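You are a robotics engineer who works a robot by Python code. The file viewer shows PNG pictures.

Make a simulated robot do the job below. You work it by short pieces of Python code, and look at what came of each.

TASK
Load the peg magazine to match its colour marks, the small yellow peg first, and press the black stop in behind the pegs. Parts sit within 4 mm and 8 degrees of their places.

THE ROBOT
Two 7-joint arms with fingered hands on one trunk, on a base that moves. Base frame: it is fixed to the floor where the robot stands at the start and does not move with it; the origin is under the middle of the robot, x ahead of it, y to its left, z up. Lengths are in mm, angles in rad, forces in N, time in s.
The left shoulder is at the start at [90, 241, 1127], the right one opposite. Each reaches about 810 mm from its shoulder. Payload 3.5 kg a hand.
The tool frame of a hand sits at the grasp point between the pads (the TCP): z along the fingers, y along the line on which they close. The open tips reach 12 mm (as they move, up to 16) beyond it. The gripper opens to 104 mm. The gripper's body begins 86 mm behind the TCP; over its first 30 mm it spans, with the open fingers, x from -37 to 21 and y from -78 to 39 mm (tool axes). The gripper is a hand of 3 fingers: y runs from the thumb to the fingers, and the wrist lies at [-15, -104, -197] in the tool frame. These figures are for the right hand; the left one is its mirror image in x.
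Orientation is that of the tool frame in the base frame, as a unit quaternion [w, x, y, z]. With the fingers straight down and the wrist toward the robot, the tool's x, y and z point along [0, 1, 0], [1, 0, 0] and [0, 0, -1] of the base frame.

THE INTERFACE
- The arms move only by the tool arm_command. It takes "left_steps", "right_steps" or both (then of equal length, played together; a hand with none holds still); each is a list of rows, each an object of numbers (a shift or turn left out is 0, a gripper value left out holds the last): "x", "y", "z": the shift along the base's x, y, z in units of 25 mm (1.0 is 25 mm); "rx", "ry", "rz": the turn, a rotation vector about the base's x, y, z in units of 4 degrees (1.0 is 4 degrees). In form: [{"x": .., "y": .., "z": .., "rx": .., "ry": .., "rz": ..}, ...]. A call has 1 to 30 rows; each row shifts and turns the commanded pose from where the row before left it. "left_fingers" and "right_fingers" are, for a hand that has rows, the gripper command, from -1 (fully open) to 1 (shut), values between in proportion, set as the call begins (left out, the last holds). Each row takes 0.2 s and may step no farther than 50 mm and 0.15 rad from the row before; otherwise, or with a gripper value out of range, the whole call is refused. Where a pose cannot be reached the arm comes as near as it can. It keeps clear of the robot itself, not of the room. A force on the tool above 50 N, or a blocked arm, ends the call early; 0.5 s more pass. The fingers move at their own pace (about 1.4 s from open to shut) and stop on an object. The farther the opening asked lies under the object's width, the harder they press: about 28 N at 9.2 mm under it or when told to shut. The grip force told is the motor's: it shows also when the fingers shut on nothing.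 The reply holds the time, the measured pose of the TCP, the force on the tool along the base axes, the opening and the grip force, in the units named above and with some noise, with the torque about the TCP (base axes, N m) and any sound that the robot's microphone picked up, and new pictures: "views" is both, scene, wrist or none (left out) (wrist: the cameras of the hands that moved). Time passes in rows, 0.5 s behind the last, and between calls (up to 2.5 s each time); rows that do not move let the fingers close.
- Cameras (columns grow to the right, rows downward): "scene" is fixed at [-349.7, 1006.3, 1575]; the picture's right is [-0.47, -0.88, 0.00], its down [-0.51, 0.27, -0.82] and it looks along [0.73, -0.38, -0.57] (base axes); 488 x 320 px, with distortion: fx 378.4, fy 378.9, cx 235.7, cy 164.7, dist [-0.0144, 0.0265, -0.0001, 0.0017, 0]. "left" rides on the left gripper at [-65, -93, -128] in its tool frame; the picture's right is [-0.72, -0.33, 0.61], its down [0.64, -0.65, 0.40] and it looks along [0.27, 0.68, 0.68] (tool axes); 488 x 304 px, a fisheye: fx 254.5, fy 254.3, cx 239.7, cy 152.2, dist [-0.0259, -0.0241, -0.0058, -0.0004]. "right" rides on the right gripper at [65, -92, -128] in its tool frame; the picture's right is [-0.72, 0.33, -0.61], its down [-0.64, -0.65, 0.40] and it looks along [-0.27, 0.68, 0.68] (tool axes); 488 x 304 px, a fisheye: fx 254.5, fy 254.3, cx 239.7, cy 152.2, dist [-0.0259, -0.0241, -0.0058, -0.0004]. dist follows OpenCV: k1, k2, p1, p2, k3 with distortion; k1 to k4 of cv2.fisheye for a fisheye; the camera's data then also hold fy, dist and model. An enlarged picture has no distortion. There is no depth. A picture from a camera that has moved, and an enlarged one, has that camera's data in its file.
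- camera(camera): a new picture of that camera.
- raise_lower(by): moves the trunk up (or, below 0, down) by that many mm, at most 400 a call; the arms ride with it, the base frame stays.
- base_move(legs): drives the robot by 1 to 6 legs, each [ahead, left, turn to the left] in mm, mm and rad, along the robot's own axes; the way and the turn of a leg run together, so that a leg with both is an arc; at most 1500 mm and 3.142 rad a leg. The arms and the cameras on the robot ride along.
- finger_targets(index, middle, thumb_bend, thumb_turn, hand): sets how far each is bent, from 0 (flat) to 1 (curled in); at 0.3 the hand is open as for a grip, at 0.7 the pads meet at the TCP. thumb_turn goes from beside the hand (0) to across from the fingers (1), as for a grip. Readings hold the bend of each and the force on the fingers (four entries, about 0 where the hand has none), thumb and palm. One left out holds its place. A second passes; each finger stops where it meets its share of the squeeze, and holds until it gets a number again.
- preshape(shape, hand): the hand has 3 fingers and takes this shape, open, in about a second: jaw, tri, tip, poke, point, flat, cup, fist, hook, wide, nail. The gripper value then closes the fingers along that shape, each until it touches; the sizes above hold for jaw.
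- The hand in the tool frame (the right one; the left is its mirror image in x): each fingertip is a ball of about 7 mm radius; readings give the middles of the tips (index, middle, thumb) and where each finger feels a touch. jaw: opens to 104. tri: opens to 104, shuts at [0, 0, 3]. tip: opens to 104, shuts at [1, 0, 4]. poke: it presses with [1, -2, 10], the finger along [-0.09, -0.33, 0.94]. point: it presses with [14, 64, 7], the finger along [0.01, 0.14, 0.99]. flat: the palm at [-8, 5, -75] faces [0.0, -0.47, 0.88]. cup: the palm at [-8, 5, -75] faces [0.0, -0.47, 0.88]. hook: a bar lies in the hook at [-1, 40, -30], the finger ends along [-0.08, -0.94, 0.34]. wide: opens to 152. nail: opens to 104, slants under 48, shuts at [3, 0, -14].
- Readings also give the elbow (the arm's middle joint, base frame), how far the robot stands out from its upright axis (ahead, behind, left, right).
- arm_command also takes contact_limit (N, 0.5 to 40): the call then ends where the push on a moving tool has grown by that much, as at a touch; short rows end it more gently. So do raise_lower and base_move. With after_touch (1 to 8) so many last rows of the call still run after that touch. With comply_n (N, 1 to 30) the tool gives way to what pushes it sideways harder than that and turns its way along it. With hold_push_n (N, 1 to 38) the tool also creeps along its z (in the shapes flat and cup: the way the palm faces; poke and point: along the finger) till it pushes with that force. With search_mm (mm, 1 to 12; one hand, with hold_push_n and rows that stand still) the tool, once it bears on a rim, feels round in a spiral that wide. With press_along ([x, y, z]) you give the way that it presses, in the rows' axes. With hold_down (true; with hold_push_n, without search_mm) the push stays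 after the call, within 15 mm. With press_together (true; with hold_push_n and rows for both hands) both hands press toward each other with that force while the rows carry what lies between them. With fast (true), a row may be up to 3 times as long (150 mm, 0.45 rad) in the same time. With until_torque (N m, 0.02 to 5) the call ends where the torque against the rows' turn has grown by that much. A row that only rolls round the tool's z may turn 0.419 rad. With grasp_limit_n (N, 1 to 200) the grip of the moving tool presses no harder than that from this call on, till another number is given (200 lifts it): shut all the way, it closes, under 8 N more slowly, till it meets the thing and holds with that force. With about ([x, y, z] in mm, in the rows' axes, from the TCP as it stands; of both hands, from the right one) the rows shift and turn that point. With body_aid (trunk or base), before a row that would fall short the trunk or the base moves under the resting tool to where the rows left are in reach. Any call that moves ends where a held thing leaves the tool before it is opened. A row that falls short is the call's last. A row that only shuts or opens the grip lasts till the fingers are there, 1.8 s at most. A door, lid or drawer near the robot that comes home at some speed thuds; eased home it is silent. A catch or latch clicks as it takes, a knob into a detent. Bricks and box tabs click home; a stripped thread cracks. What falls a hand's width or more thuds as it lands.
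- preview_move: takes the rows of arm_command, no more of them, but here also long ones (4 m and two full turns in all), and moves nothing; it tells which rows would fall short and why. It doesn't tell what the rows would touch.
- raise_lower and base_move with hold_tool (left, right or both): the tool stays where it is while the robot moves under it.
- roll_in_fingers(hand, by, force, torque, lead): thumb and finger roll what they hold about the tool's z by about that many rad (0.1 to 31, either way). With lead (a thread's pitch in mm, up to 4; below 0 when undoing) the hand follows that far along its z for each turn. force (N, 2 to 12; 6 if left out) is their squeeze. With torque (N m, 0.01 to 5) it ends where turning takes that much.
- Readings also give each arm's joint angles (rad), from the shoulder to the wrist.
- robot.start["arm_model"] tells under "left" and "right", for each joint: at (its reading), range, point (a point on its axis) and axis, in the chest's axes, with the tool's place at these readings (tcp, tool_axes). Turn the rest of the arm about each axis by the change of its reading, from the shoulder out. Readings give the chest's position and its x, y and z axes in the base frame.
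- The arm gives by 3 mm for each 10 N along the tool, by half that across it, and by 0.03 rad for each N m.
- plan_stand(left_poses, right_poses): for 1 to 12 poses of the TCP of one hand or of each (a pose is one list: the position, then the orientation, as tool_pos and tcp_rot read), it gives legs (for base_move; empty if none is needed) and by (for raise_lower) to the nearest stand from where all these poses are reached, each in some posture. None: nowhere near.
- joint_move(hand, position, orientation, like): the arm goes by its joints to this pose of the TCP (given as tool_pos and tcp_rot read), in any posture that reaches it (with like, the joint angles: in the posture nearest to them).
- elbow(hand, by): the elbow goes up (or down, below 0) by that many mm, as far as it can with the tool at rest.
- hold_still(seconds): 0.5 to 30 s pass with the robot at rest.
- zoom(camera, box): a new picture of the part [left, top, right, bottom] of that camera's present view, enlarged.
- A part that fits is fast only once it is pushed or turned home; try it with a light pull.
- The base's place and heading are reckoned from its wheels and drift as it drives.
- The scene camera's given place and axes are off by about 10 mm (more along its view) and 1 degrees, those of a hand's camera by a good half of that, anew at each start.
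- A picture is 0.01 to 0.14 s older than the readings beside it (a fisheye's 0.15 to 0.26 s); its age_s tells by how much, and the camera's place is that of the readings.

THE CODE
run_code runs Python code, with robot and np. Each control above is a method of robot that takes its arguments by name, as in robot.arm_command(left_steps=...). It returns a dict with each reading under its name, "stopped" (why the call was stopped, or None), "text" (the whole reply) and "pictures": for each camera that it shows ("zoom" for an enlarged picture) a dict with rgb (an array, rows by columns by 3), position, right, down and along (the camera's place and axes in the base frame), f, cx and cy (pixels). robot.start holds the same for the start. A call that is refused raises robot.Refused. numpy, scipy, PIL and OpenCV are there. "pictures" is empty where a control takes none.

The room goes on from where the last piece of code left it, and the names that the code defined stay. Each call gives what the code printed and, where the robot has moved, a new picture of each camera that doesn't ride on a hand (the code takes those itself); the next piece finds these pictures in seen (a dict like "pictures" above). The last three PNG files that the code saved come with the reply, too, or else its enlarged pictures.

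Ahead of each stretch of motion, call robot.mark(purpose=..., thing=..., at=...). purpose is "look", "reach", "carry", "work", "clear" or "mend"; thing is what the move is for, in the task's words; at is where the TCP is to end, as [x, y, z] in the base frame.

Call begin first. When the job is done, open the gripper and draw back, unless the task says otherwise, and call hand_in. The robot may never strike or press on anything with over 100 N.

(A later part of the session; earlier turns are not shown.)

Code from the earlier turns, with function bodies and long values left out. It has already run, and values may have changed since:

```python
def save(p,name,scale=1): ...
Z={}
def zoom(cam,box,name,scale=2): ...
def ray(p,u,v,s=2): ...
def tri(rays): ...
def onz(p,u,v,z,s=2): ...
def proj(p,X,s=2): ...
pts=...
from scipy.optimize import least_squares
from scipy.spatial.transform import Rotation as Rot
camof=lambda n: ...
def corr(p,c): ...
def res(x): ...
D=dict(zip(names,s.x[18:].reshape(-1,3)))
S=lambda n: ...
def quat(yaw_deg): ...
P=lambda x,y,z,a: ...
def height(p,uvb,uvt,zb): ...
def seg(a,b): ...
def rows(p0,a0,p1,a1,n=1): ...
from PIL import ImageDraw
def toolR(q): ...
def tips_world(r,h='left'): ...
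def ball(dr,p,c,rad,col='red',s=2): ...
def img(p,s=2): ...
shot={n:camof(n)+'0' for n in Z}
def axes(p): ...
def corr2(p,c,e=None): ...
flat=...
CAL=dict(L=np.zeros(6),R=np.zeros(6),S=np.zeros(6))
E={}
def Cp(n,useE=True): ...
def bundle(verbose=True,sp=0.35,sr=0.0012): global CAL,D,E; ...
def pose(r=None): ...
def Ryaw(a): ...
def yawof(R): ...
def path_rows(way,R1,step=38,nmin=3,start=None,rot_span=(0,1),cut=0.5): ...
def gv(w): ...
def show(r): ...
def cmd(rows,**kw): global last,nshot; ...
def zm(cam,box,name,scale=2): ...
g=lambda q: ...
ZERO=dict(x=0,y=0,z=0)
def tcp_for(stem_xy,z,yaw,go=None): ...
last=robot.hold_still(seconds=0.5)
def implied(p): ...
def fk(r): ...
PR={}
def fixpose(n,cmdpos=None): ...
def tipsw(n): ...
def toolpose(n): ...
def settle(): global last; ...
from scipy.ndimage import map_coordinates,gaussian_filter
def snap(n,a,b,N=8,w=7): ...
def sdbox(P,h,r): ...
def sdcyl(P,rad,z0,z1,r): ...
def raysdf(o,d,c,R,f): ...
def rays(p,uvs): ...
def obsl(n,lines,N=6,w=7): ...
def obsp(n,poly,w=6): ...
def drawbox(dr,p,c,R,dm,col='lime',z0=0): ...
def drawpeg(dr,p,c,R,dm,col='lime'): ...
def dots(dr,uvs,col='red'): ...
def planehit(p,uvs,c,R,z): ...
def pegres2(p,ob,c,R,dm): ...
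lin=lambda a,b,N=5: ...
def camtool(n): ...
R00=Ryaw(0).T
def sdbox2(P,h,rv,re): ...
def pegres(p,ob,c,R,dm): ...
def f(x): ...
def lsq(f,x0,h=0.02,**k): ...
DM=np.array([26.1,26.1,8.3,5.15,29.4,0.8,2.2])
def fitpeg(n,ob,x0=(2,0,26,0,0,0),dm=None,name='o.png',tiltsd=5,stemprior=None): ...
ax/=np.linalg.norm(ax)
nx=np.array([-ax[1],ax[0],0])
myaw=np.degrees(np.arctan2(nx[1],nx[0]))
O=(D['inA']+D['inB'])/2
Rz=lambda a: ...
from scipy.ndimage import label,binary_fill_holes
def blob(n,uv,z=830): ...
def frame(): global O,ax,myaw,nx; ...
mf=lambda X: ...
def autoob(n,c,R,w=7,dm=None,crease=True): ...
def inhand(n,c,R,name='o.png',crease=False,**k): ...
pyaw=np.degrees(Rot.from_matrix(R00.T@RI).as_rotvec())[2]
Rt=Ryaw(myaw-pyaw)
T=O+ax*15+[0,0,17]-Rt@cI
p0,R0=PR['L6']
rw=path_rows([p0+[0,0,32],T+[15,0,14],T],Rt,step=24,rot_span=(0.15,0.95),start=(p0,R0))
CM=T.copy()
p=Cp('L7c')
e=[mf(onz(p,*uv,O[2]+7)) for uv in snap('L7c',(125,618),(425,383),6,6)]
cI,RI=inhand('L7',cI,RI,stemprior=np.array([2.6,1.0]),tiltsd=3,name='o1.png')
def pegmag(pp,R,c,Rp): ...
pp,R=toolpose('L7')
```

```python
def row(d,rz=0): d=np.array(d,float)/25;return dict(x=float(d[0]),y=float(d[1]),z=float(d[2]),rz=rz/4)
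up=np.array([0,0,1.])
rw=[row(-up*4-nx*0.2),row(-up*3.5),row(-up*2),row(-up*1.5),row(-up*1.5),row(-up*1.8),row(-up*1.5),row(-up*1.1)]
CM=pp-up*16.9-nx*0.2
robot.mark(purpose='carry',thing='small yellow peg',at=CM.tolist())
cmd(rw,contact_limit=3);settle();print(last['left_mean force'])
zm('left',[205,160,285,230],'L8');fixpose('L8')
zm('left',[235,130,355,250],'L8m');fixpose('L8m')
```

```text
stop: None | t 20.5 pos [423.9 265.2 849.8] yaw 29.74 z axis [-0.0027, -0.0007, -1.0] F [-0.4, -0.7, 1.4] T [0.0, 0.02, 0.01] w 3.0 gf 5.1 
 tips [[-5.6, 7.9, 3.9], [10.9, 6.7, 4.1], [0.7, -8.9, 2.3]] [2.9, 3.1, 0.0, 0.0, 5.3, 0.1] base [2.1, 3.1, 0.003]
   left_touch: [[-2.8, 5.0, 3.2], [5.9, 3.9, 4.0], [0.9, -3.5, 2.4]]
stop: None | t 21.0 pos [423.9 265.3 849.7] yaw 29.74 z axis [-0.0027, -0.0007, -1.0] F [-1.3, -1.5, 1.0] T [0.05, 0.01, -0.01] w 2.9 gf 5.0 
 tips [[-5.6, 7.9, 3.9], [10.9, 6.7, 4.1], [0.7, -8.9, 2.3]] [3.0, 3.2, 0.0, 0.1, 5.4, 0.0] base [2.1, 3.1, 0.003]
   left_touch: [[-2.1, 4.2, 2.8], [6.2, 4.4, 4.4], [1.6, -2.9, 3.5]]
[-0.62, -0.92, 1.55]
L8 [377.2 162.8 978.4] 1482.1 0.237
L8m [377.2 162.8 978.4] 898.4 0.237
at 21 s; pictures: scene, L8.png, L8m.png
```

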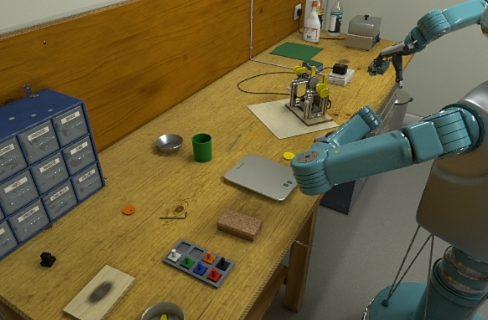

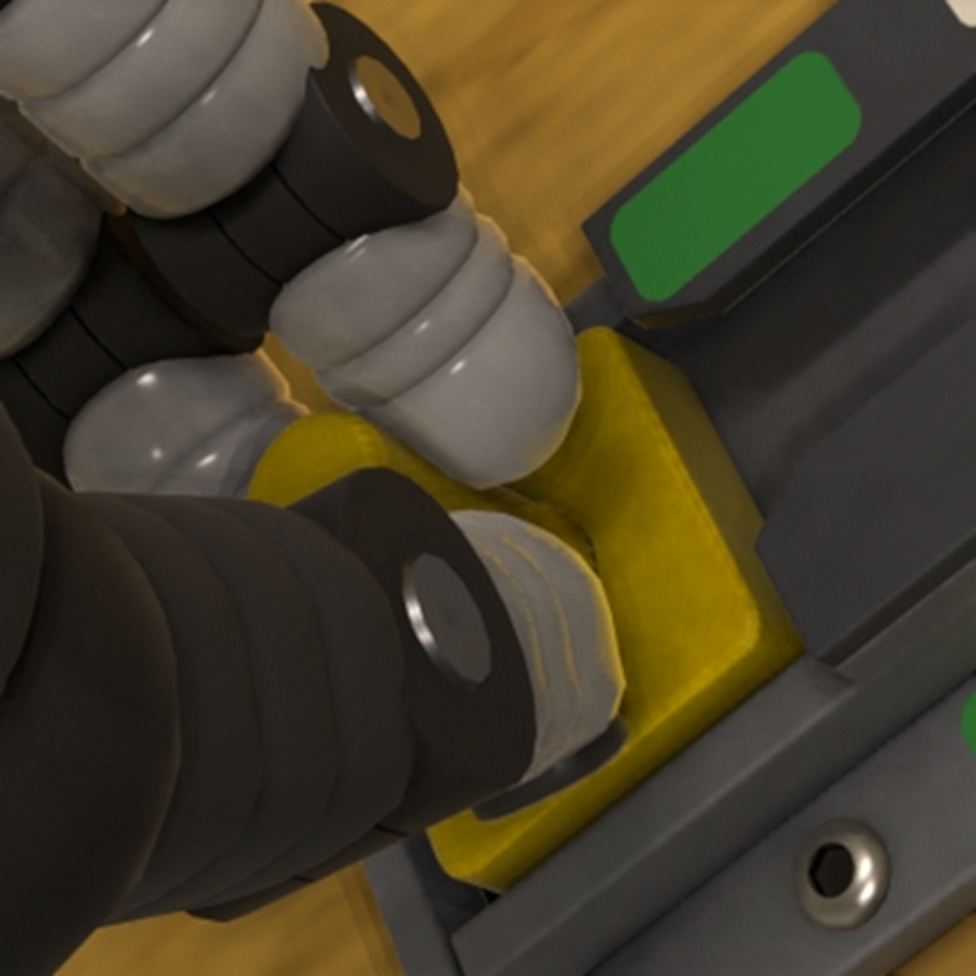

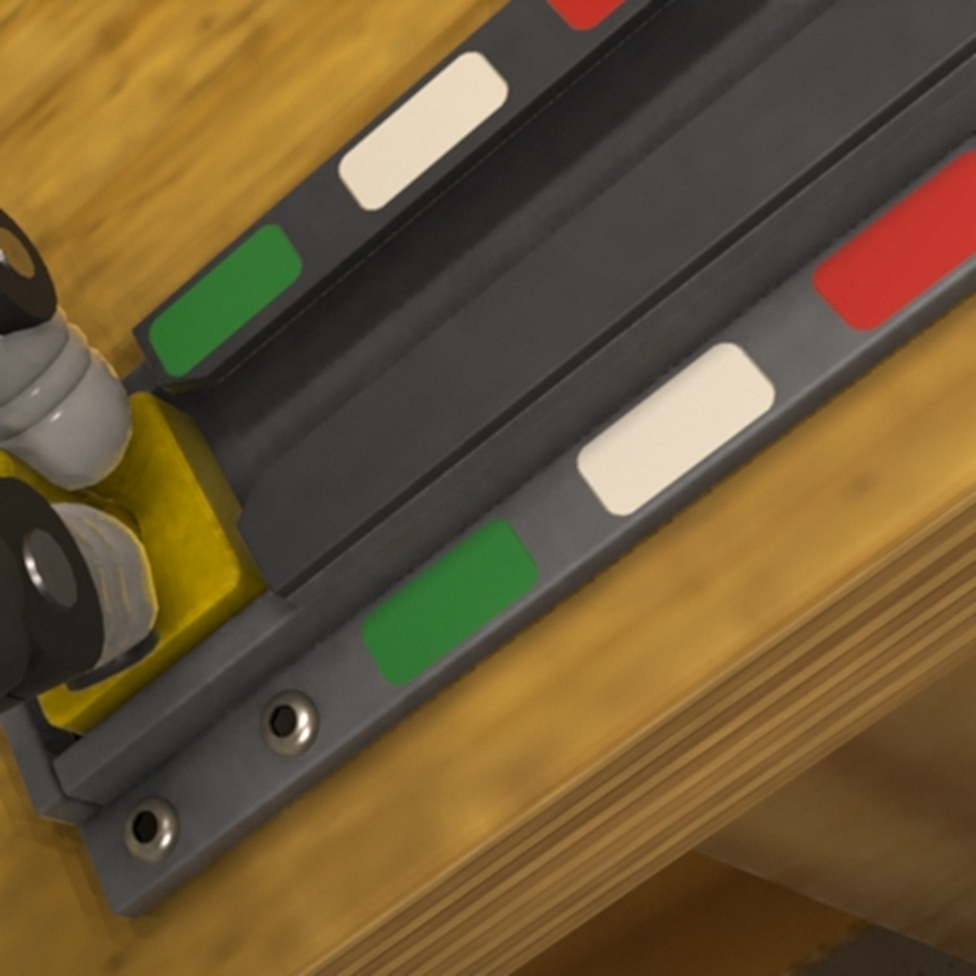

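```python
MK={k:mf(D[k]) for k in flat[0][:5]+flat[1]}
def locate(names,verbose=True):
    "tool pose from the colour marks seen in these pictures (same robot pose)"
    obs=[]
    for n in names:
        for k in MK:
            uv=proj(Cp(n),D[k])
            ex=[proj(Cp(n),D[k]+ax*a+nx*b) for a in(-11,11) for b in(-6,6)]
            if np.min(ex)>3 and np.max(ex)<972 and not(k[1:]=='top' and k[0] in HID):
                I=Z[n]['rgb'][int(uv[1]/2),int(uv[0]/2)].astype(int)
                o=blob2(n,uv,k)
                if o is not None: obs.append((n,k,o))
    sh=shot[names[0]]
    def f(e): return np.concatenate([(proj(corr2(Z[n],CAL['L'],e),D[k])-o)/1.0 for n,k,o in obs]+[e[:3]/1.0,e[3:]/0.002])
    s=least_squares(f,np.zeros(6),loss='soft_l1',x_scale=[1,1,1,.002,.002,.002]);E[sh]=s.x
    if verbose:print('marks',[k for _,k,_ in obs],'rms px %.2f'%np.sqrt(np.mean(s.fun[:-6]**2)),'e',s.x[:3],np.degrees(s.x[3:]))
    return toolpose(names[0])
HID=''
def blob2(n,uv,k):
    I=gaussian_filter(Z[n]['rgb'].astype(float),(0.7,0.7,0));u,v=int(uv[0]/2),int(uv[1]/2)
    c=I[v-1:v+2,u-1:u+2].mean((0,1));bg=np.array([70.,70,72]);dv=c-bg
    if np.linalg.norm(dv)<30: return None
    a=(I-bg)@dv/(dv@dv)
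    m=(a>(0.72 if k[0]=='Y' else 0.5))&(np.linalg.norm((I-bg)-a[...,None]*dv,axis=2)<0.25*np.linalg.norm(dv)+8)
    L,_=label(m);m=binary_fill_holes(L==L[v,u]);vv,uu=np.nonzero(m)
    p=Cp(n);d=p['along']+np.outer((uu-p['cx'])/p['f'],p['right'])+np.outer((vv-p['cy'])/p['f'],p['down'])
    t=(D[k][2]-p['position'][2])/d[:,2];X=p['position']+d*t[:,None];w=t**3
    area=w.sum()/p['f']**2/abs(D[k][2]-p['position'][2])
    if not 105<area<165: print('skip',k,round(area));return None
    return proj(p,(X*w[:,None]).sum(0)/w.sum())
pp,R=locate(['L8m']);print(pp,CM);f,_=pegmag(pp,R,cI+[0.5,-0.2,0],RI)
```

```text
marks ['Wtop', 'Gtop', 'Wlow', 'Glow'] rms px 0.24 e [ 0.22  0.08 -0.49] [-0.    0.   -0.02]
[424.74 265.48 849.51] [424.34 266.02 848.9 ]
foot along/across/up [15.45  0.11  0.62] rot about (across,-along,up) [-1.3   1.93 -0.19]
at 21 s; pictures: none, as the robot has not moved
```

```python
L=145.4-f[0]
rw=[row(ax*2-nx*0.15),row(ax*2.5),row(ax*3.5)]+[row(ax*(L-8-3)/6)]*6+[row(ax*1.8),row(ax*1.2),row(ax*0.6)]
CM=pp+ax*(L+0.6)-nx*0.15
robot.mark(purpose='work',thing='small yellow peg',at=CM.tolist())
cmd(rw,contact_limit=3);settle();print(last['left_mean force'],CM)
zm('left',[205,160,285,230],'L9');fixpose('L9')
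zm('left',[215,160,345,290],'L9m');fixpose('L9m')
```

```text
stop: stopped in row 9 (left hand): the force on the tool changed by as much as was asked; the commanded pose now lies on the row's line, as far along as the tool got | t 26.4 pos [478.4 172.7 848.2] yaw 29.74 z axis [-0.0027, -0.0007, -1.0] F [-0.6, -1.4, 3.1] T [0.02, 0.0, 0.0] w 0.9 gf 4.9 
 tips [[-6.1, 8.1, 2.9], [10.9, 6.7, 4.1], [0.0, -7.9, 2.5]] [2.2, 2.7, 0.0, 0.1, 5.5, 0.0] base [2.1, 3.1, 0.003]
   left_touch: [[-2.5, 4.9, 3.1], [6.9, 4.1, 3.7], [0.1, -3.3, 3.3]]
stop: None | t 26.9 pos [478.3 173.  848.2] yaw 29.74 z axis [-0.0027, -0.0007, -1.0] F [-0.5, -2.5, 2.2] T [-0.03, 0.01, -0.04] w 0.9 gf 5.8 
 tips [[-6.1, 8.1, 2.9], [10.9, 6.7, 4.1], [0.0, -7.9, 2.5]] [2.2, 2.7, 0.1, 0.0, 5.5, 0.0] base [2.1, 3.1, 0.003]
   left_touch: [[-1.9, 5.4, 2.5], [7.0, 4.9, 3.4], [1.4, -3.1, 3.3]]
[-1.16, -1.25, 2.65] [491.19 153.11 849.51]
L9 [430.8  70.9 978.8] 1482.1 0.235
L9m [430.8  70.9 978.8] 772.2 0.235
at 27 s; pictures: scene, L9.png, L9m.png
```

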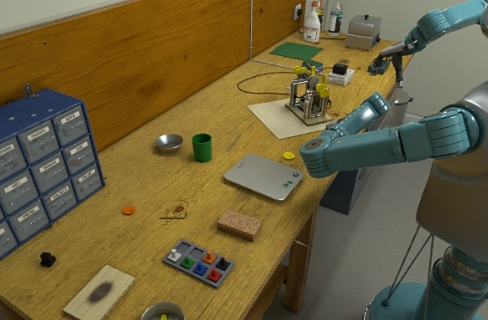

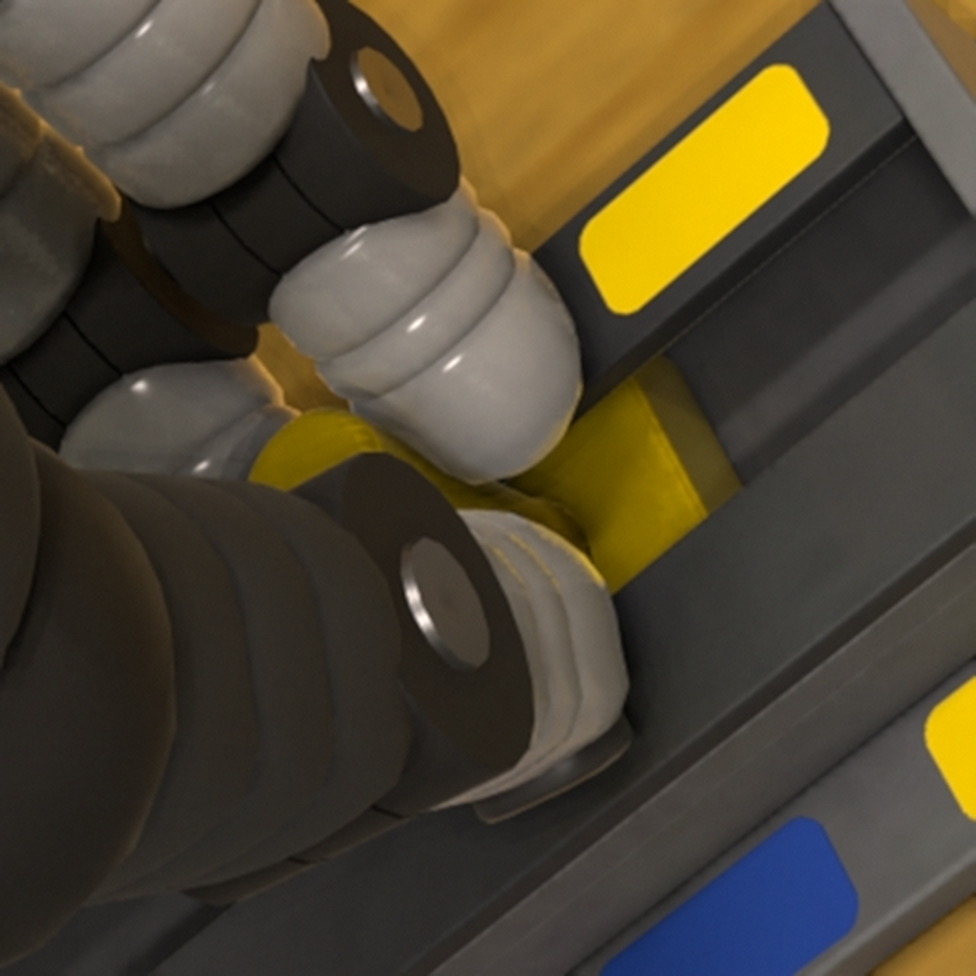

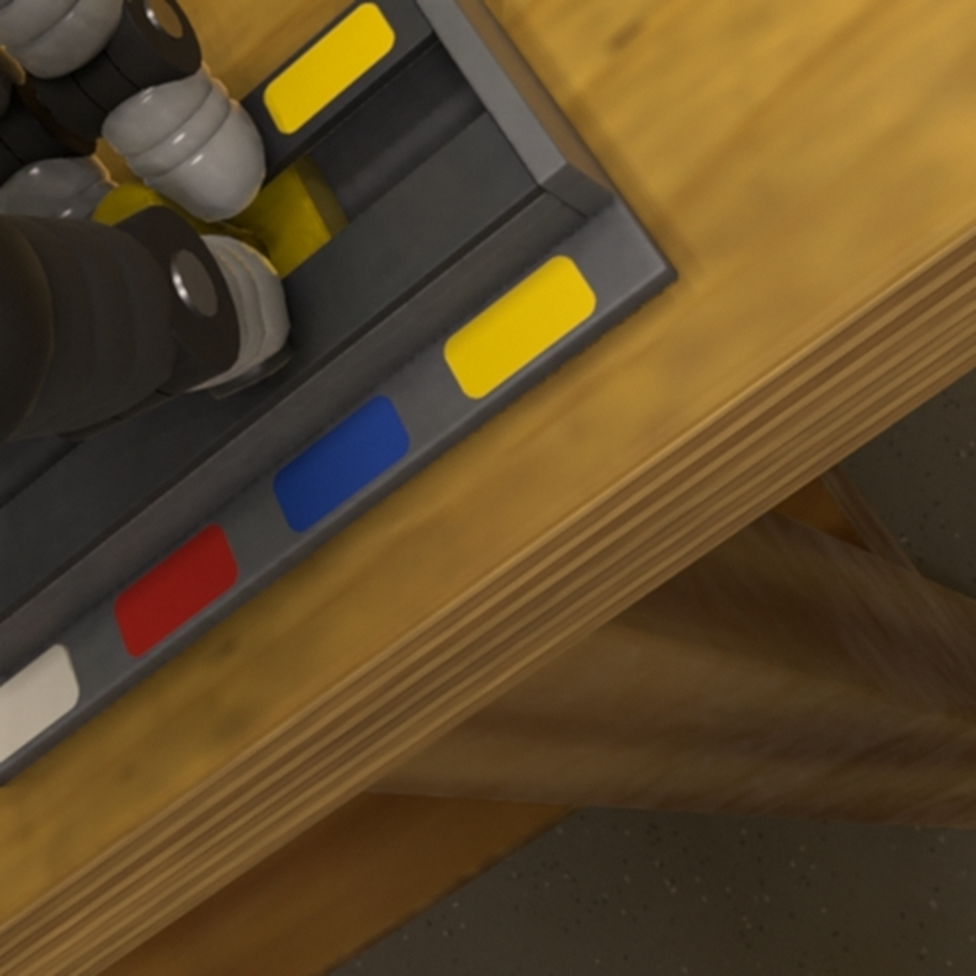

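```python
HID='BRWG'
pp,R=locate(['L9m']);print(pp,mf(pp));f,_=pegmag(pp,R,cI+[0.7,-0.2,0],RI)
p=Cp('L9');print([mf(onz(p,*uv,O[2]+8.1)) for uv in[(645,395),(700,505)]],[mf(onz(p,*uv,O[2]+.3)) for uv in[(672,365),(735,475)]])
```

```text
marks ['Ylow', 'Blow', 'Rlow'] rms px 1.88 e [-0.12  0.43 -0.  ] [ 0.   -0.    0.01]
[478.43 173.59 849.34] [123.96  -1.44  24.85]
foot along/across/up [121.74  -0.58   0.44] rot about (across,-along,up) [-1.45  1.97 -0.2 ]
[array([134.45,   6.14,   8.1 ]), array([134.25,  -2.61,   8.1 ])] [array([134.16,  12.2 ,   0.3 ]), array([134.34,   2.6 ,   0.3 ])]
at 27 s; pictures: none, as the robot has not moved
```

```python
L=158.4-134.35
rw=[row(ax*3+up*0.5),row(ax*9),row(ax*(L-12-3.2)),row(ax*2),row(ax*1.2),row(ax*0.7)]
CM=pp+ax*(L+0.7)+up*0.5
robot.mark(purpose='work',thing='small yellow peg',at=CM.tolist())
cmd(rw,contact_limit=3);settle();print(last['left_mean force'],CM)
zm('left',[205,160,285,230],'L10');fixpose('L10')
zm('left',[215,174,345,304],'L10m');fixpose('L10m')
pp,R=locate(['L10m']);print(pp,mf(pp))
```

```text
stop: None | t 28.9 pos [490.7 153.  848.5] yaw 29.74 z axis [-0.0027, -0.0007, -1.0] F [-1.0, 0.2, 1.0] T [-0.03, -0.02, -0.02] w 0.9 gf 5.2 
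 tips [[-6.2, 8.7, 3.9], [11.2, 6.9, 2.6], [0.0, -7.9, 2.5]] [2.4, 3.4, 0.0, 0.1, 4.8, 0.0] base [2.1, 3.1, 0.003]
   left_touch: [[-1.9, 4.6, 3.3], [7.2, 3.9, 2.6], [0.8, -2.9, 3.1]]
stop: None | t 29.4 pos [490.7 153.  848.3] yaw 29.74 z axis [-0.0027, -0.0007, -1.0] F [-1.8, 0.3, 1.7] T [0.0, 0.02, 0.01] w 0.9 gf 5.0 
 tips [[-6.2, 8.7, 3.9], [11.2, 6.9, 2.6], [0.0, -7.9, 2.5]] [2.5, 3.3, 0.0, 0.0, 4.8, 0.1] base [2.1, 3.1, 0.003]
   left_touch: [[-2.0, 5.3, 3.5], [7.3, 3.7, 3.1], [1.2, -4.0, 2.9]]
[-1.56, -0.26, 1.28] [491.05 152.3  849.84]
L10 [441.6  50.2 978.9] 1482.1 0.246
L10m [441.6  50.2 978.9] 729.0 0.246
skip Ytop 256
marks ['Ylow', 'Blow'] rms px 0.70 e [ 0.59  0.59 -0.77] [-0.01 -0.02 -0.02]
[490.86 153.46 848.76] [147.62  -1.01  24.27]
at 29 s; pictures: scene, L10.png, L10m.png
```

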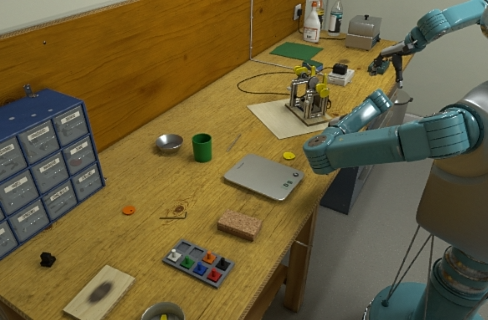

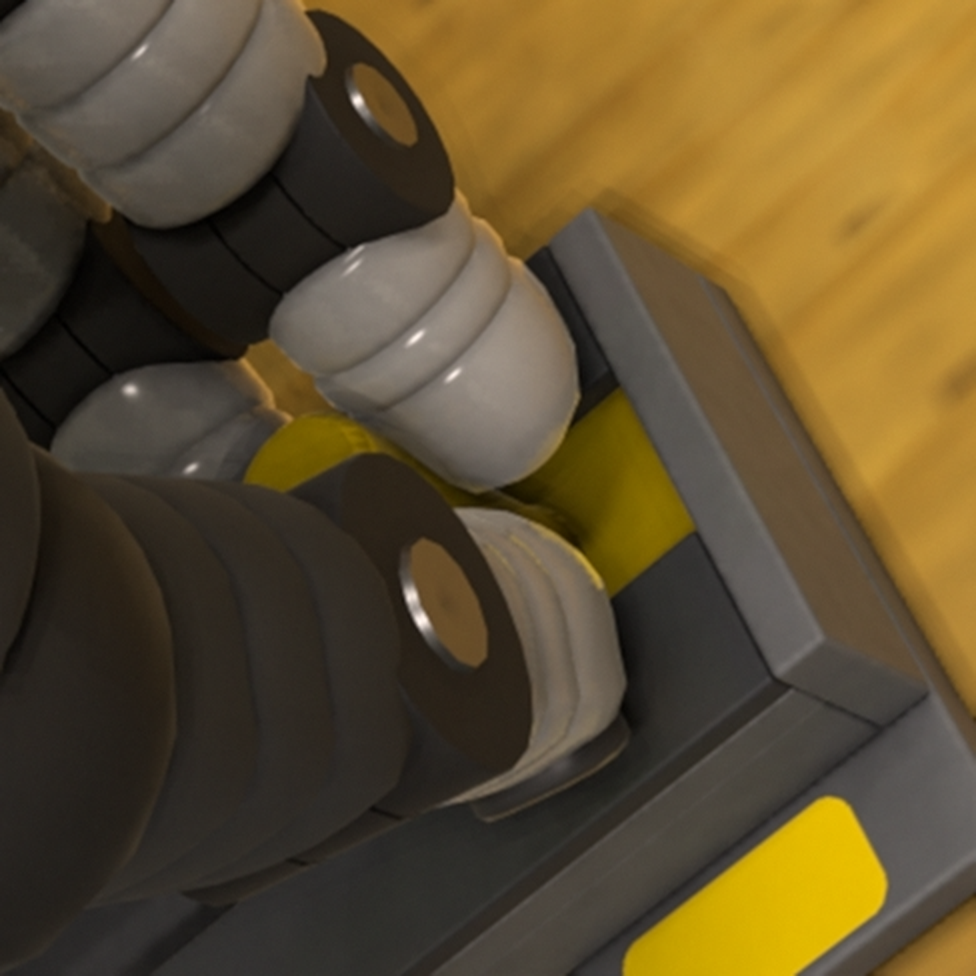

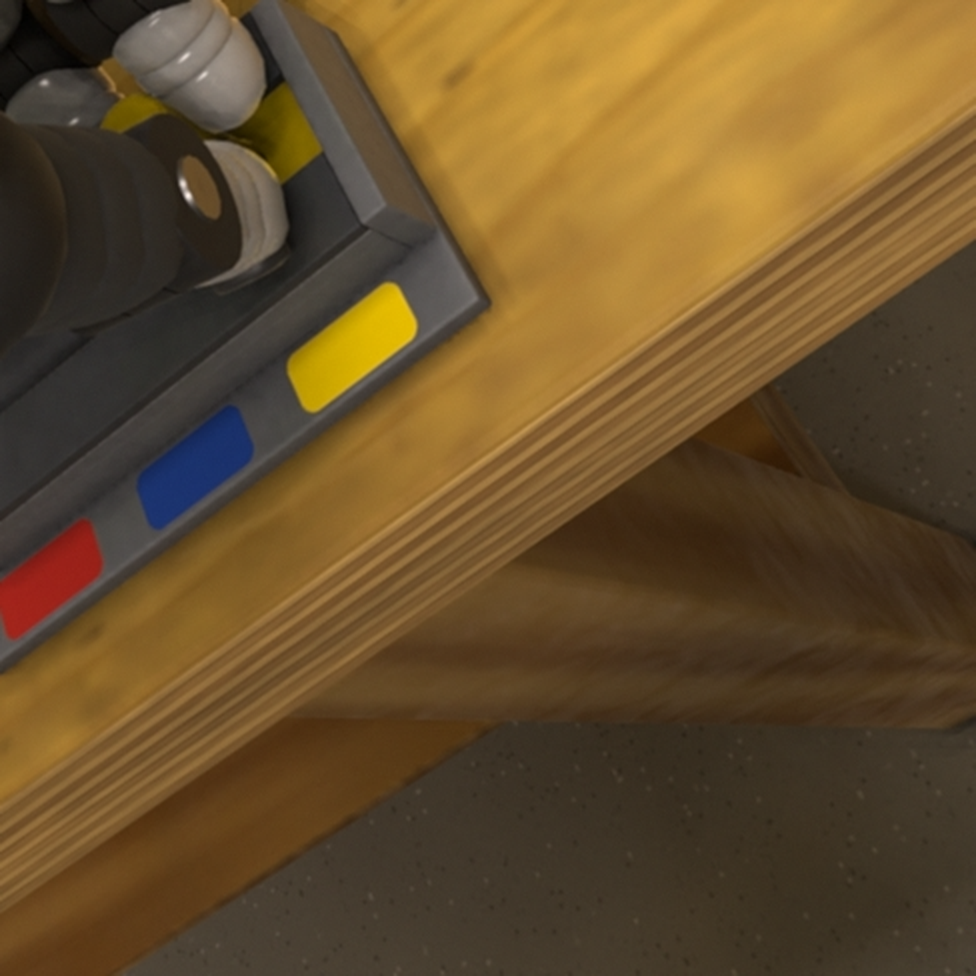

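```python
p=Cp('Stray');PT={}
for k,uv in dict(white=(187,156),green=(351,235),blue=(505,311),red=(682,389),orange=(623,178),black=(791,255)).items():
    PT[k]=onz(p,*uv,853.3);print(k,PT[k])
tc=[onz(p,*uv,829) for uv in[(288,8),(44,272),(727,603),(942,302)]];print(tc,[seg(tc[i],tc[(i+1)%4]) for i in range(4)])
tyaw=32.5
T=tcp_for(PT['blue'][:2],879,tyaw)
rw=[ZERO]+path_rows([pp+[0,0,50],(400,400,925),T+[10,-30,30],T],Ryaw(tyaw),step=44,start=(pp,R))
print(len(rw),robot.preview_move(left_steps=rw)['text'])
```

```text
white [295.81 843.19 853.3 ]
green [260.99 821.54 853.3 ]
blue [228.99 802.08 853.3 ]
red [195.52 779.56 853.3 ]
orange [248.87 767.5  853.3 ]
black [215.14 746.38 853.3 ]
[array([346.58, 803.62, 829.  ]), array([301.83, 874.36, 829.  ]), array([163.97, 785.95, 829.  ]), array([208.59, 716.  , 829.  ])] [(np.float64(83.7), np.float64(122.3)), (np.float64(163.8), np.float64(-147.3)), (np.float64(83.0), np.float64(-57.5)), (np.float64(163.5), np.float64(32.4))]
20 every row is in reach
left fingertips at the last pose, as now bent (base frame): [[239.0, 798.0, 875.0], [229.0, 813.0, 876.0], [223.0, 794.0, 876.0]]
at 29 s; pictures: scene
```

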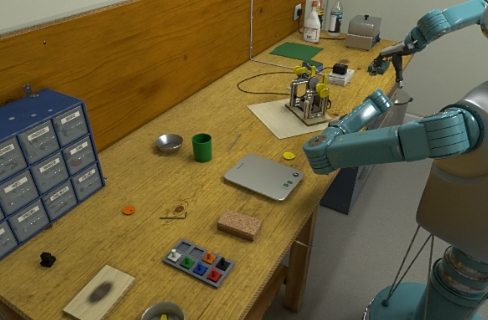

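```python
robot.mark(purpose='clear',thing='small yellow peg',at=(pp+[0,0,30]).tolist())
cmd([ZERO,row(up*6),row(up*12),row(up*12)],left_fingers=gv(24))
zm('left',[215,160,315,260],'L11')
p1=pp+[0,0,30]
rw=path_rows([(420,350,930),T+[10,-30,30],T],Ryaw(tyaw),step=45,start=(p1,R))
robot.mark(purpose='reach',thing='blue peg',at=T.tolist())
cmd(rw);settle();CM=T.copy()
zm('left',[225,170,315,260],'L12');fixpose('L12',CM)
save(robot.camera(camera='left')['pictures']['left'],'l.png',2)
```

```text
stop: None | t 31.7 pos [490.8 153.1 880. ] yaw 29.74 z axis [-0.0027, -0.0007, -1.0] F [0.1, -0.2, 0.5] T [0.0, 0.0, -0.01] w 24.4 gf 0.0 
 tips [[-6.3, 19.0, 4.3], [10.5, 19.0, 4.2], [0.3, -19.6, 3.1]] [0.0, 0.1, 0.1, 0.1, 0.1, 0.0] base [2.1, 3.1, 0.003]
L11 [ 442.3   50.  1009.4] 1108.4 0.237
stop: None | t 35.7 pos [228.1 797.8 877.8] yaw 32.51 z axis [-0.0046, -0.0043, -1.0] F [-0.2, 1.0, -0.3] T [0.01, -0.01, 0.01] w 24.4 gf 0.1 
 tips [[-6.3, 19.0, 4.3], [10.5, 19.0, 4.2], [0.3, -19.6, 3.1]] [0.1, 0.0, 0.0, 0.0, 0.0, 0.1] base [2.1, 3.1, 0.003]
stop: None | t 36.2 pos [228.1 797.7 877.7] yaw 32.51 z axis [-0.0046, -0.0043, -1.0] F [0.5, 0.7, -0.2] T [-0.02, -0.01, 0.01] w 24.4 gf 0.2 
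 tips [[-6.3, 19.0, 4.3], [10.5, 19.0, 4.2], [0.3, -19.6, 3.1]] [0.0, 0.0, 0.1, 0.0, 0.0, 0.0] base [2.1, 3.1, 0.003]
L12 [ 186.7  693.9 1009.1] 1217.7 0.254
at 36 s; pictures: scene, L11.png, L12.png, l.png
```

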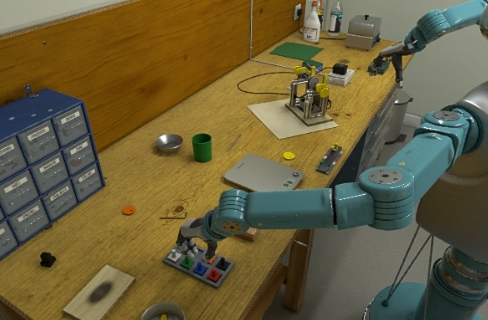

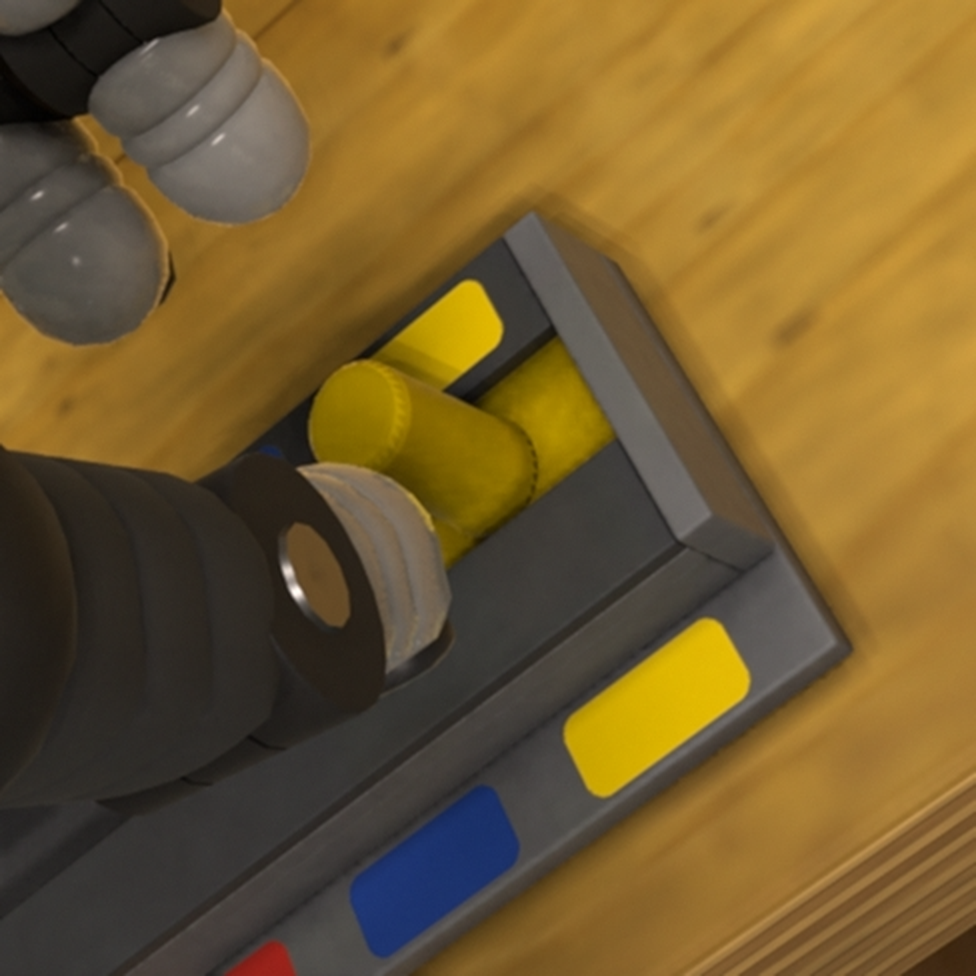

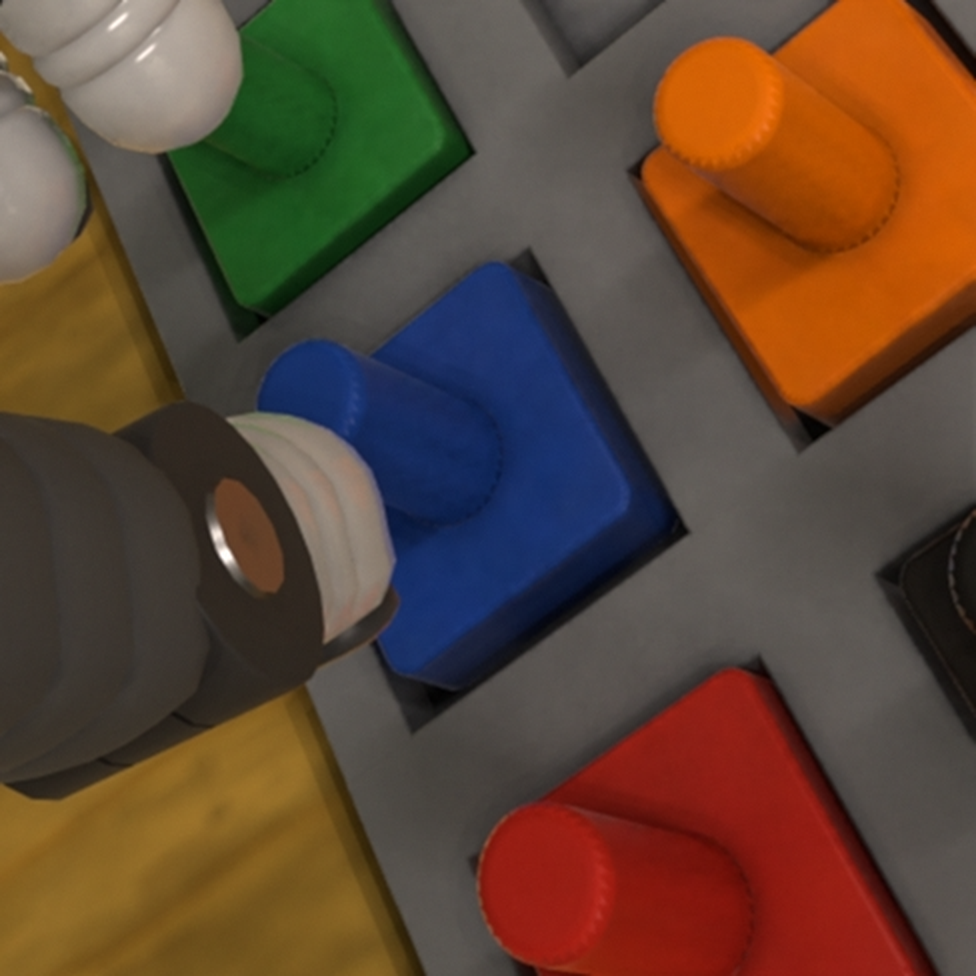

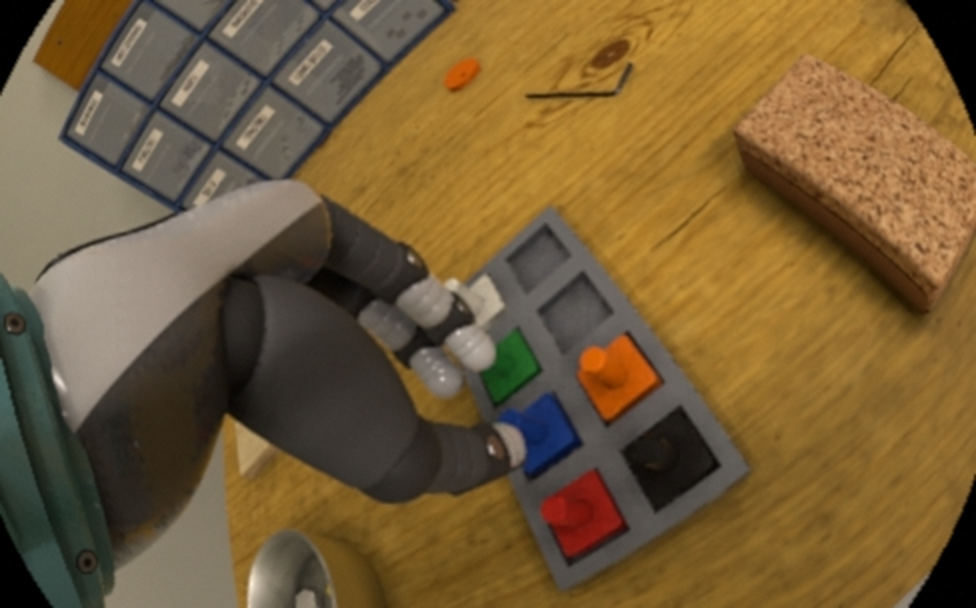

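```python
for k,(a,b) in dict(tb1=((690,532),(617,372)),tb2=((413,733),(538,475)),tg1=((476,153),(454,293)),tg2=((240,340),(372,393)),to1=((627,172),(530,276)),to2=((803,450),(648,332)),tk1=((876,574),(695,354)),te1=((569,76),(484,255))).items():
    pts[k]=dict(L12=a,Stray=b)
flat.append(['tb1','tb2','tg1','tg2','to1','to2','tk1','te1'])
pts['otop']=dict(L12=(717,102),Stray=(623,178));pts['rtop']=dict(L12=(545,884),Stray=(682,389));pts['btop']=dict(L12=(311,393),Stray=(505,311))
bundle(sp=0.7,sr=0.0017);frame()
for k in flat[-1]+['otop','rtop','btop','whitetop']:print(k,D[k])
obb=(obsl('L12',[((378,352),(480,268)),((510,266),(545,285)),((400,674),(440,686)),((377,645),(390,668))]),
     obsp('L12',[(345,347),(322,340),(295,346),(272,366),(260,392),(258,408)]),
     [(1,-1,lin((520,283),(625,480))),(0,-1,lin((420,672),(615,520)))],[(478,405),(495,432),(501,460),(493,490),(470,515),(440,525)])
cb,Rb=fitpeg('L12',obb,x0=(2,2,54,0,0,0),tiltsd=0.3)
pp,R=toolpose('L12');print(pp,pp+R@cb,np.degrees(np.arctan2((R@Rb)[1,0],(R@Rb)[0,0])))
zm('left',[215,95,335,215],'L12w');fixpose('L12w',CM)
```

```text
cost 45.10866355617908 n 525
L [ 2.07  1.1  -2.46] [0.01 0.12 0.14] +- [0.44 0.42 0.55] [0.11 0.12 0.09]
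R [2.83 3.48 1.29] [-0.43  0.06  0.15] +- [0.84 0.74 1.25] [0.15 0.18 0.14]
S [-2.6  -4.64  1.1 ] [-0.74  0.15  0.1 ] +- [1.06 1.15 1.96] [0.06 0.05 0.1 ]
L0 [ 0.28 -0.16  0.11] [ 0.02 -0.05 -0.02]
L1 [-0.45  0.02  0.57] [ 0.03  0.02 -0.04]
L12 [0.17 0.09 0.11] [-0.   -0.01  0.01]
L2 [-0.1   0.08 -0.3 ] [-0.02  0.01  0.01]
L4 [ 0.09 -0.71 -0.21] [-0.05 -0.    0.  ]
L7 [-0.24  0.67 -0.35] [0.01 0.03 0.07]
R0 [0.76 0.01 0.68] [-0.01 -0.05 -0.  ]
('pCb', 'Ryel', array([-4.39, -1.23]))
('Smach', (560, 556), np.float64(1.2312578356640316))
('Rmach', (748, 828), np.float64(-1.0088654999067996))
('Rmach', (785, 843), np.float64(-1.1719878694339423))
('L1fi2', (660, 684), np.float64(1.180695848429746))
O [416.31 280.7  824.7 ] 30.708722681246776
tb1 [221.48 781.56 830.8 ]
tb2 [206.   805.91 830.9 ]
tg1 [254.96 802.76 830.92]
tg2 [239.73 827.12 830.95]
to1 [251.45 787.6  831.02]
to2 [227.43 772.06 830.89]
tk1 [218.09 766.35 830.96]
te1 [260.96 793.57 830.96]
otop [247.03 767.63 854.49]
rtop [193.99 779.64 854.45]
btop [227.88 802.05 853.94]
whitetop [294.69 842.94 853.37]
foot in tool [ 4.74  0.93 55.46] rot(fwd,left,up) [ 0.17 -0.52 -0.17] sd [0.12 0.15 0.26 0.21 0.18 0.34] rms 0.185 stem@grip [ 4.67  0.72 32.46]
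[229.46 798.78 879.33] [227.5  803.29 823.88] 32.28069432545716
L12w [ 186.7  693.9 1009.1] 958.6 0.254
at 36 s; pictures: o.png, L12w.png
```

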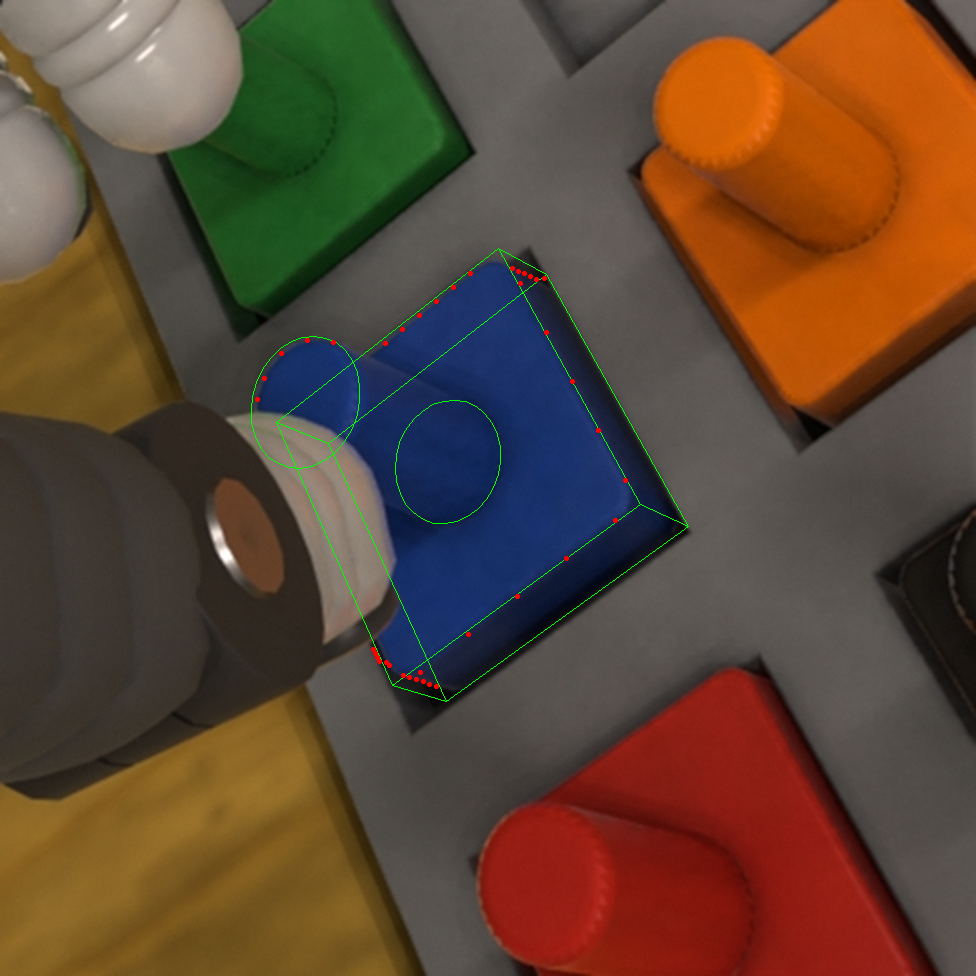

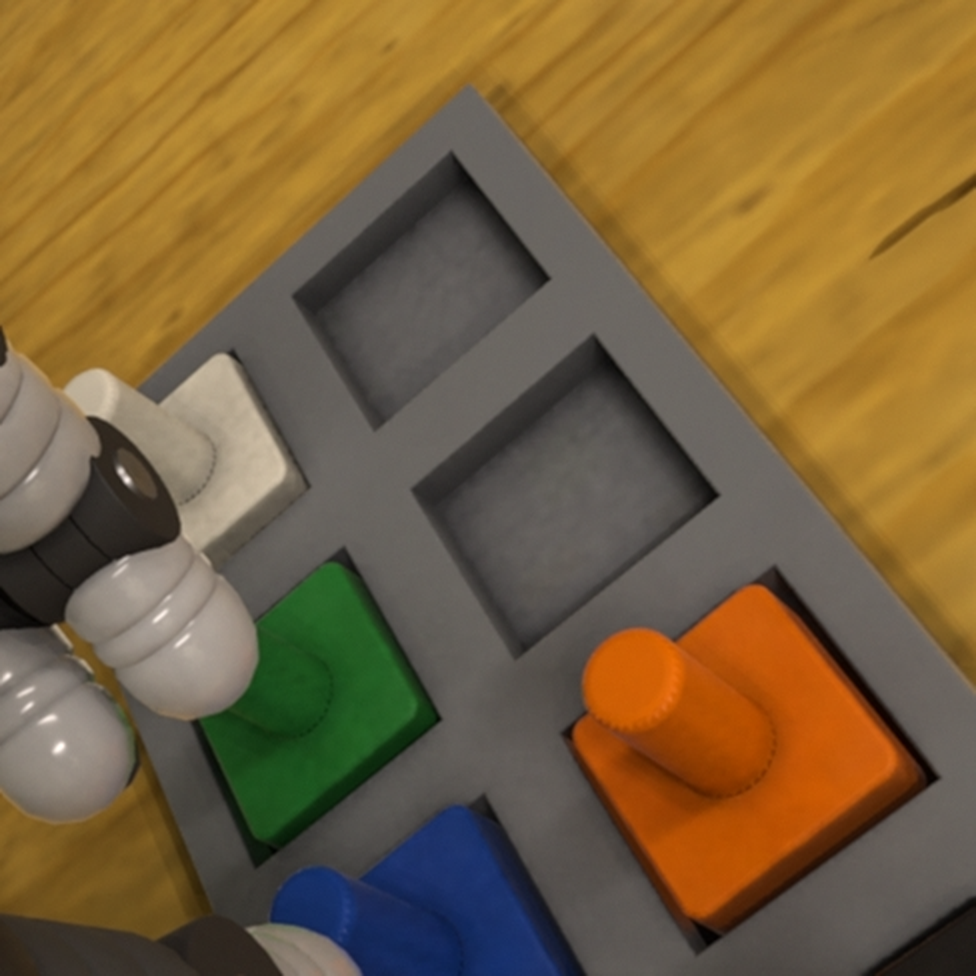

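```python
GO=np.array([2.5,0.7,0]);TF=824.9
T=tcp_for((227.6,802.3),TF+24.8,32.4)
rw=path_rows([T+[0,0,20],T],Ryaw(32.4),step=14,start=(pp,R))
robot.mark(purpose='reach',thing='blue peg',at=T.tolist())
cmd(rw);settle();CM=T.copy()
def check(n):
    zm('left',[205,160,285,230],n);fixpose(n,CM)
    q=camtool(n);im=img(q);dr=ImageDraw.Draw(im);drawpeg(dr,q,np.array([GO[0],GO[1],24.8]),R00,DM);im.save(n+'.png')
check('L13')
```

```text
stop: None | t 37.5 pos [227.8 798.3 848.8] yaw 32.36 z axis [0.0025, -0.0037, -1.0] F [-0.2, 0.2, -0.8] T [0.0, 0.0, 0.0] w 24.4 gf 0.0 
 tips [[-6.3, 19.0, 4.3], [10.5, 19.0, 4.2], [0.3, -19.6, 3.1]] [0.0, 0.0, 0.1, 0.0, 0.0, 0.0] base [2.1, 3.1, 0.003]
stop: None | t 38.1 pos [227.6 798.2 849.1] yaw 32.36 z axis [0.0035, -0.0019, -1.0] F [0.5, 0.0, 0.1] T [0.02, 0.01, -0.02] w 24.4 gf 0.0 
 tips [[-6.3, 19.0, 4.3], [10.5, 19.0, 4.2], [0.3, -19.6, 3.1]] [0.1, 0.0, 0.0, 0.0, 0.0, 0.0] base [2.1, 3.1, 0.003]
L13 [183.9 695.5 976.9] 1482.1 0.237
at 38 s; pictures: scene, L13.png
```

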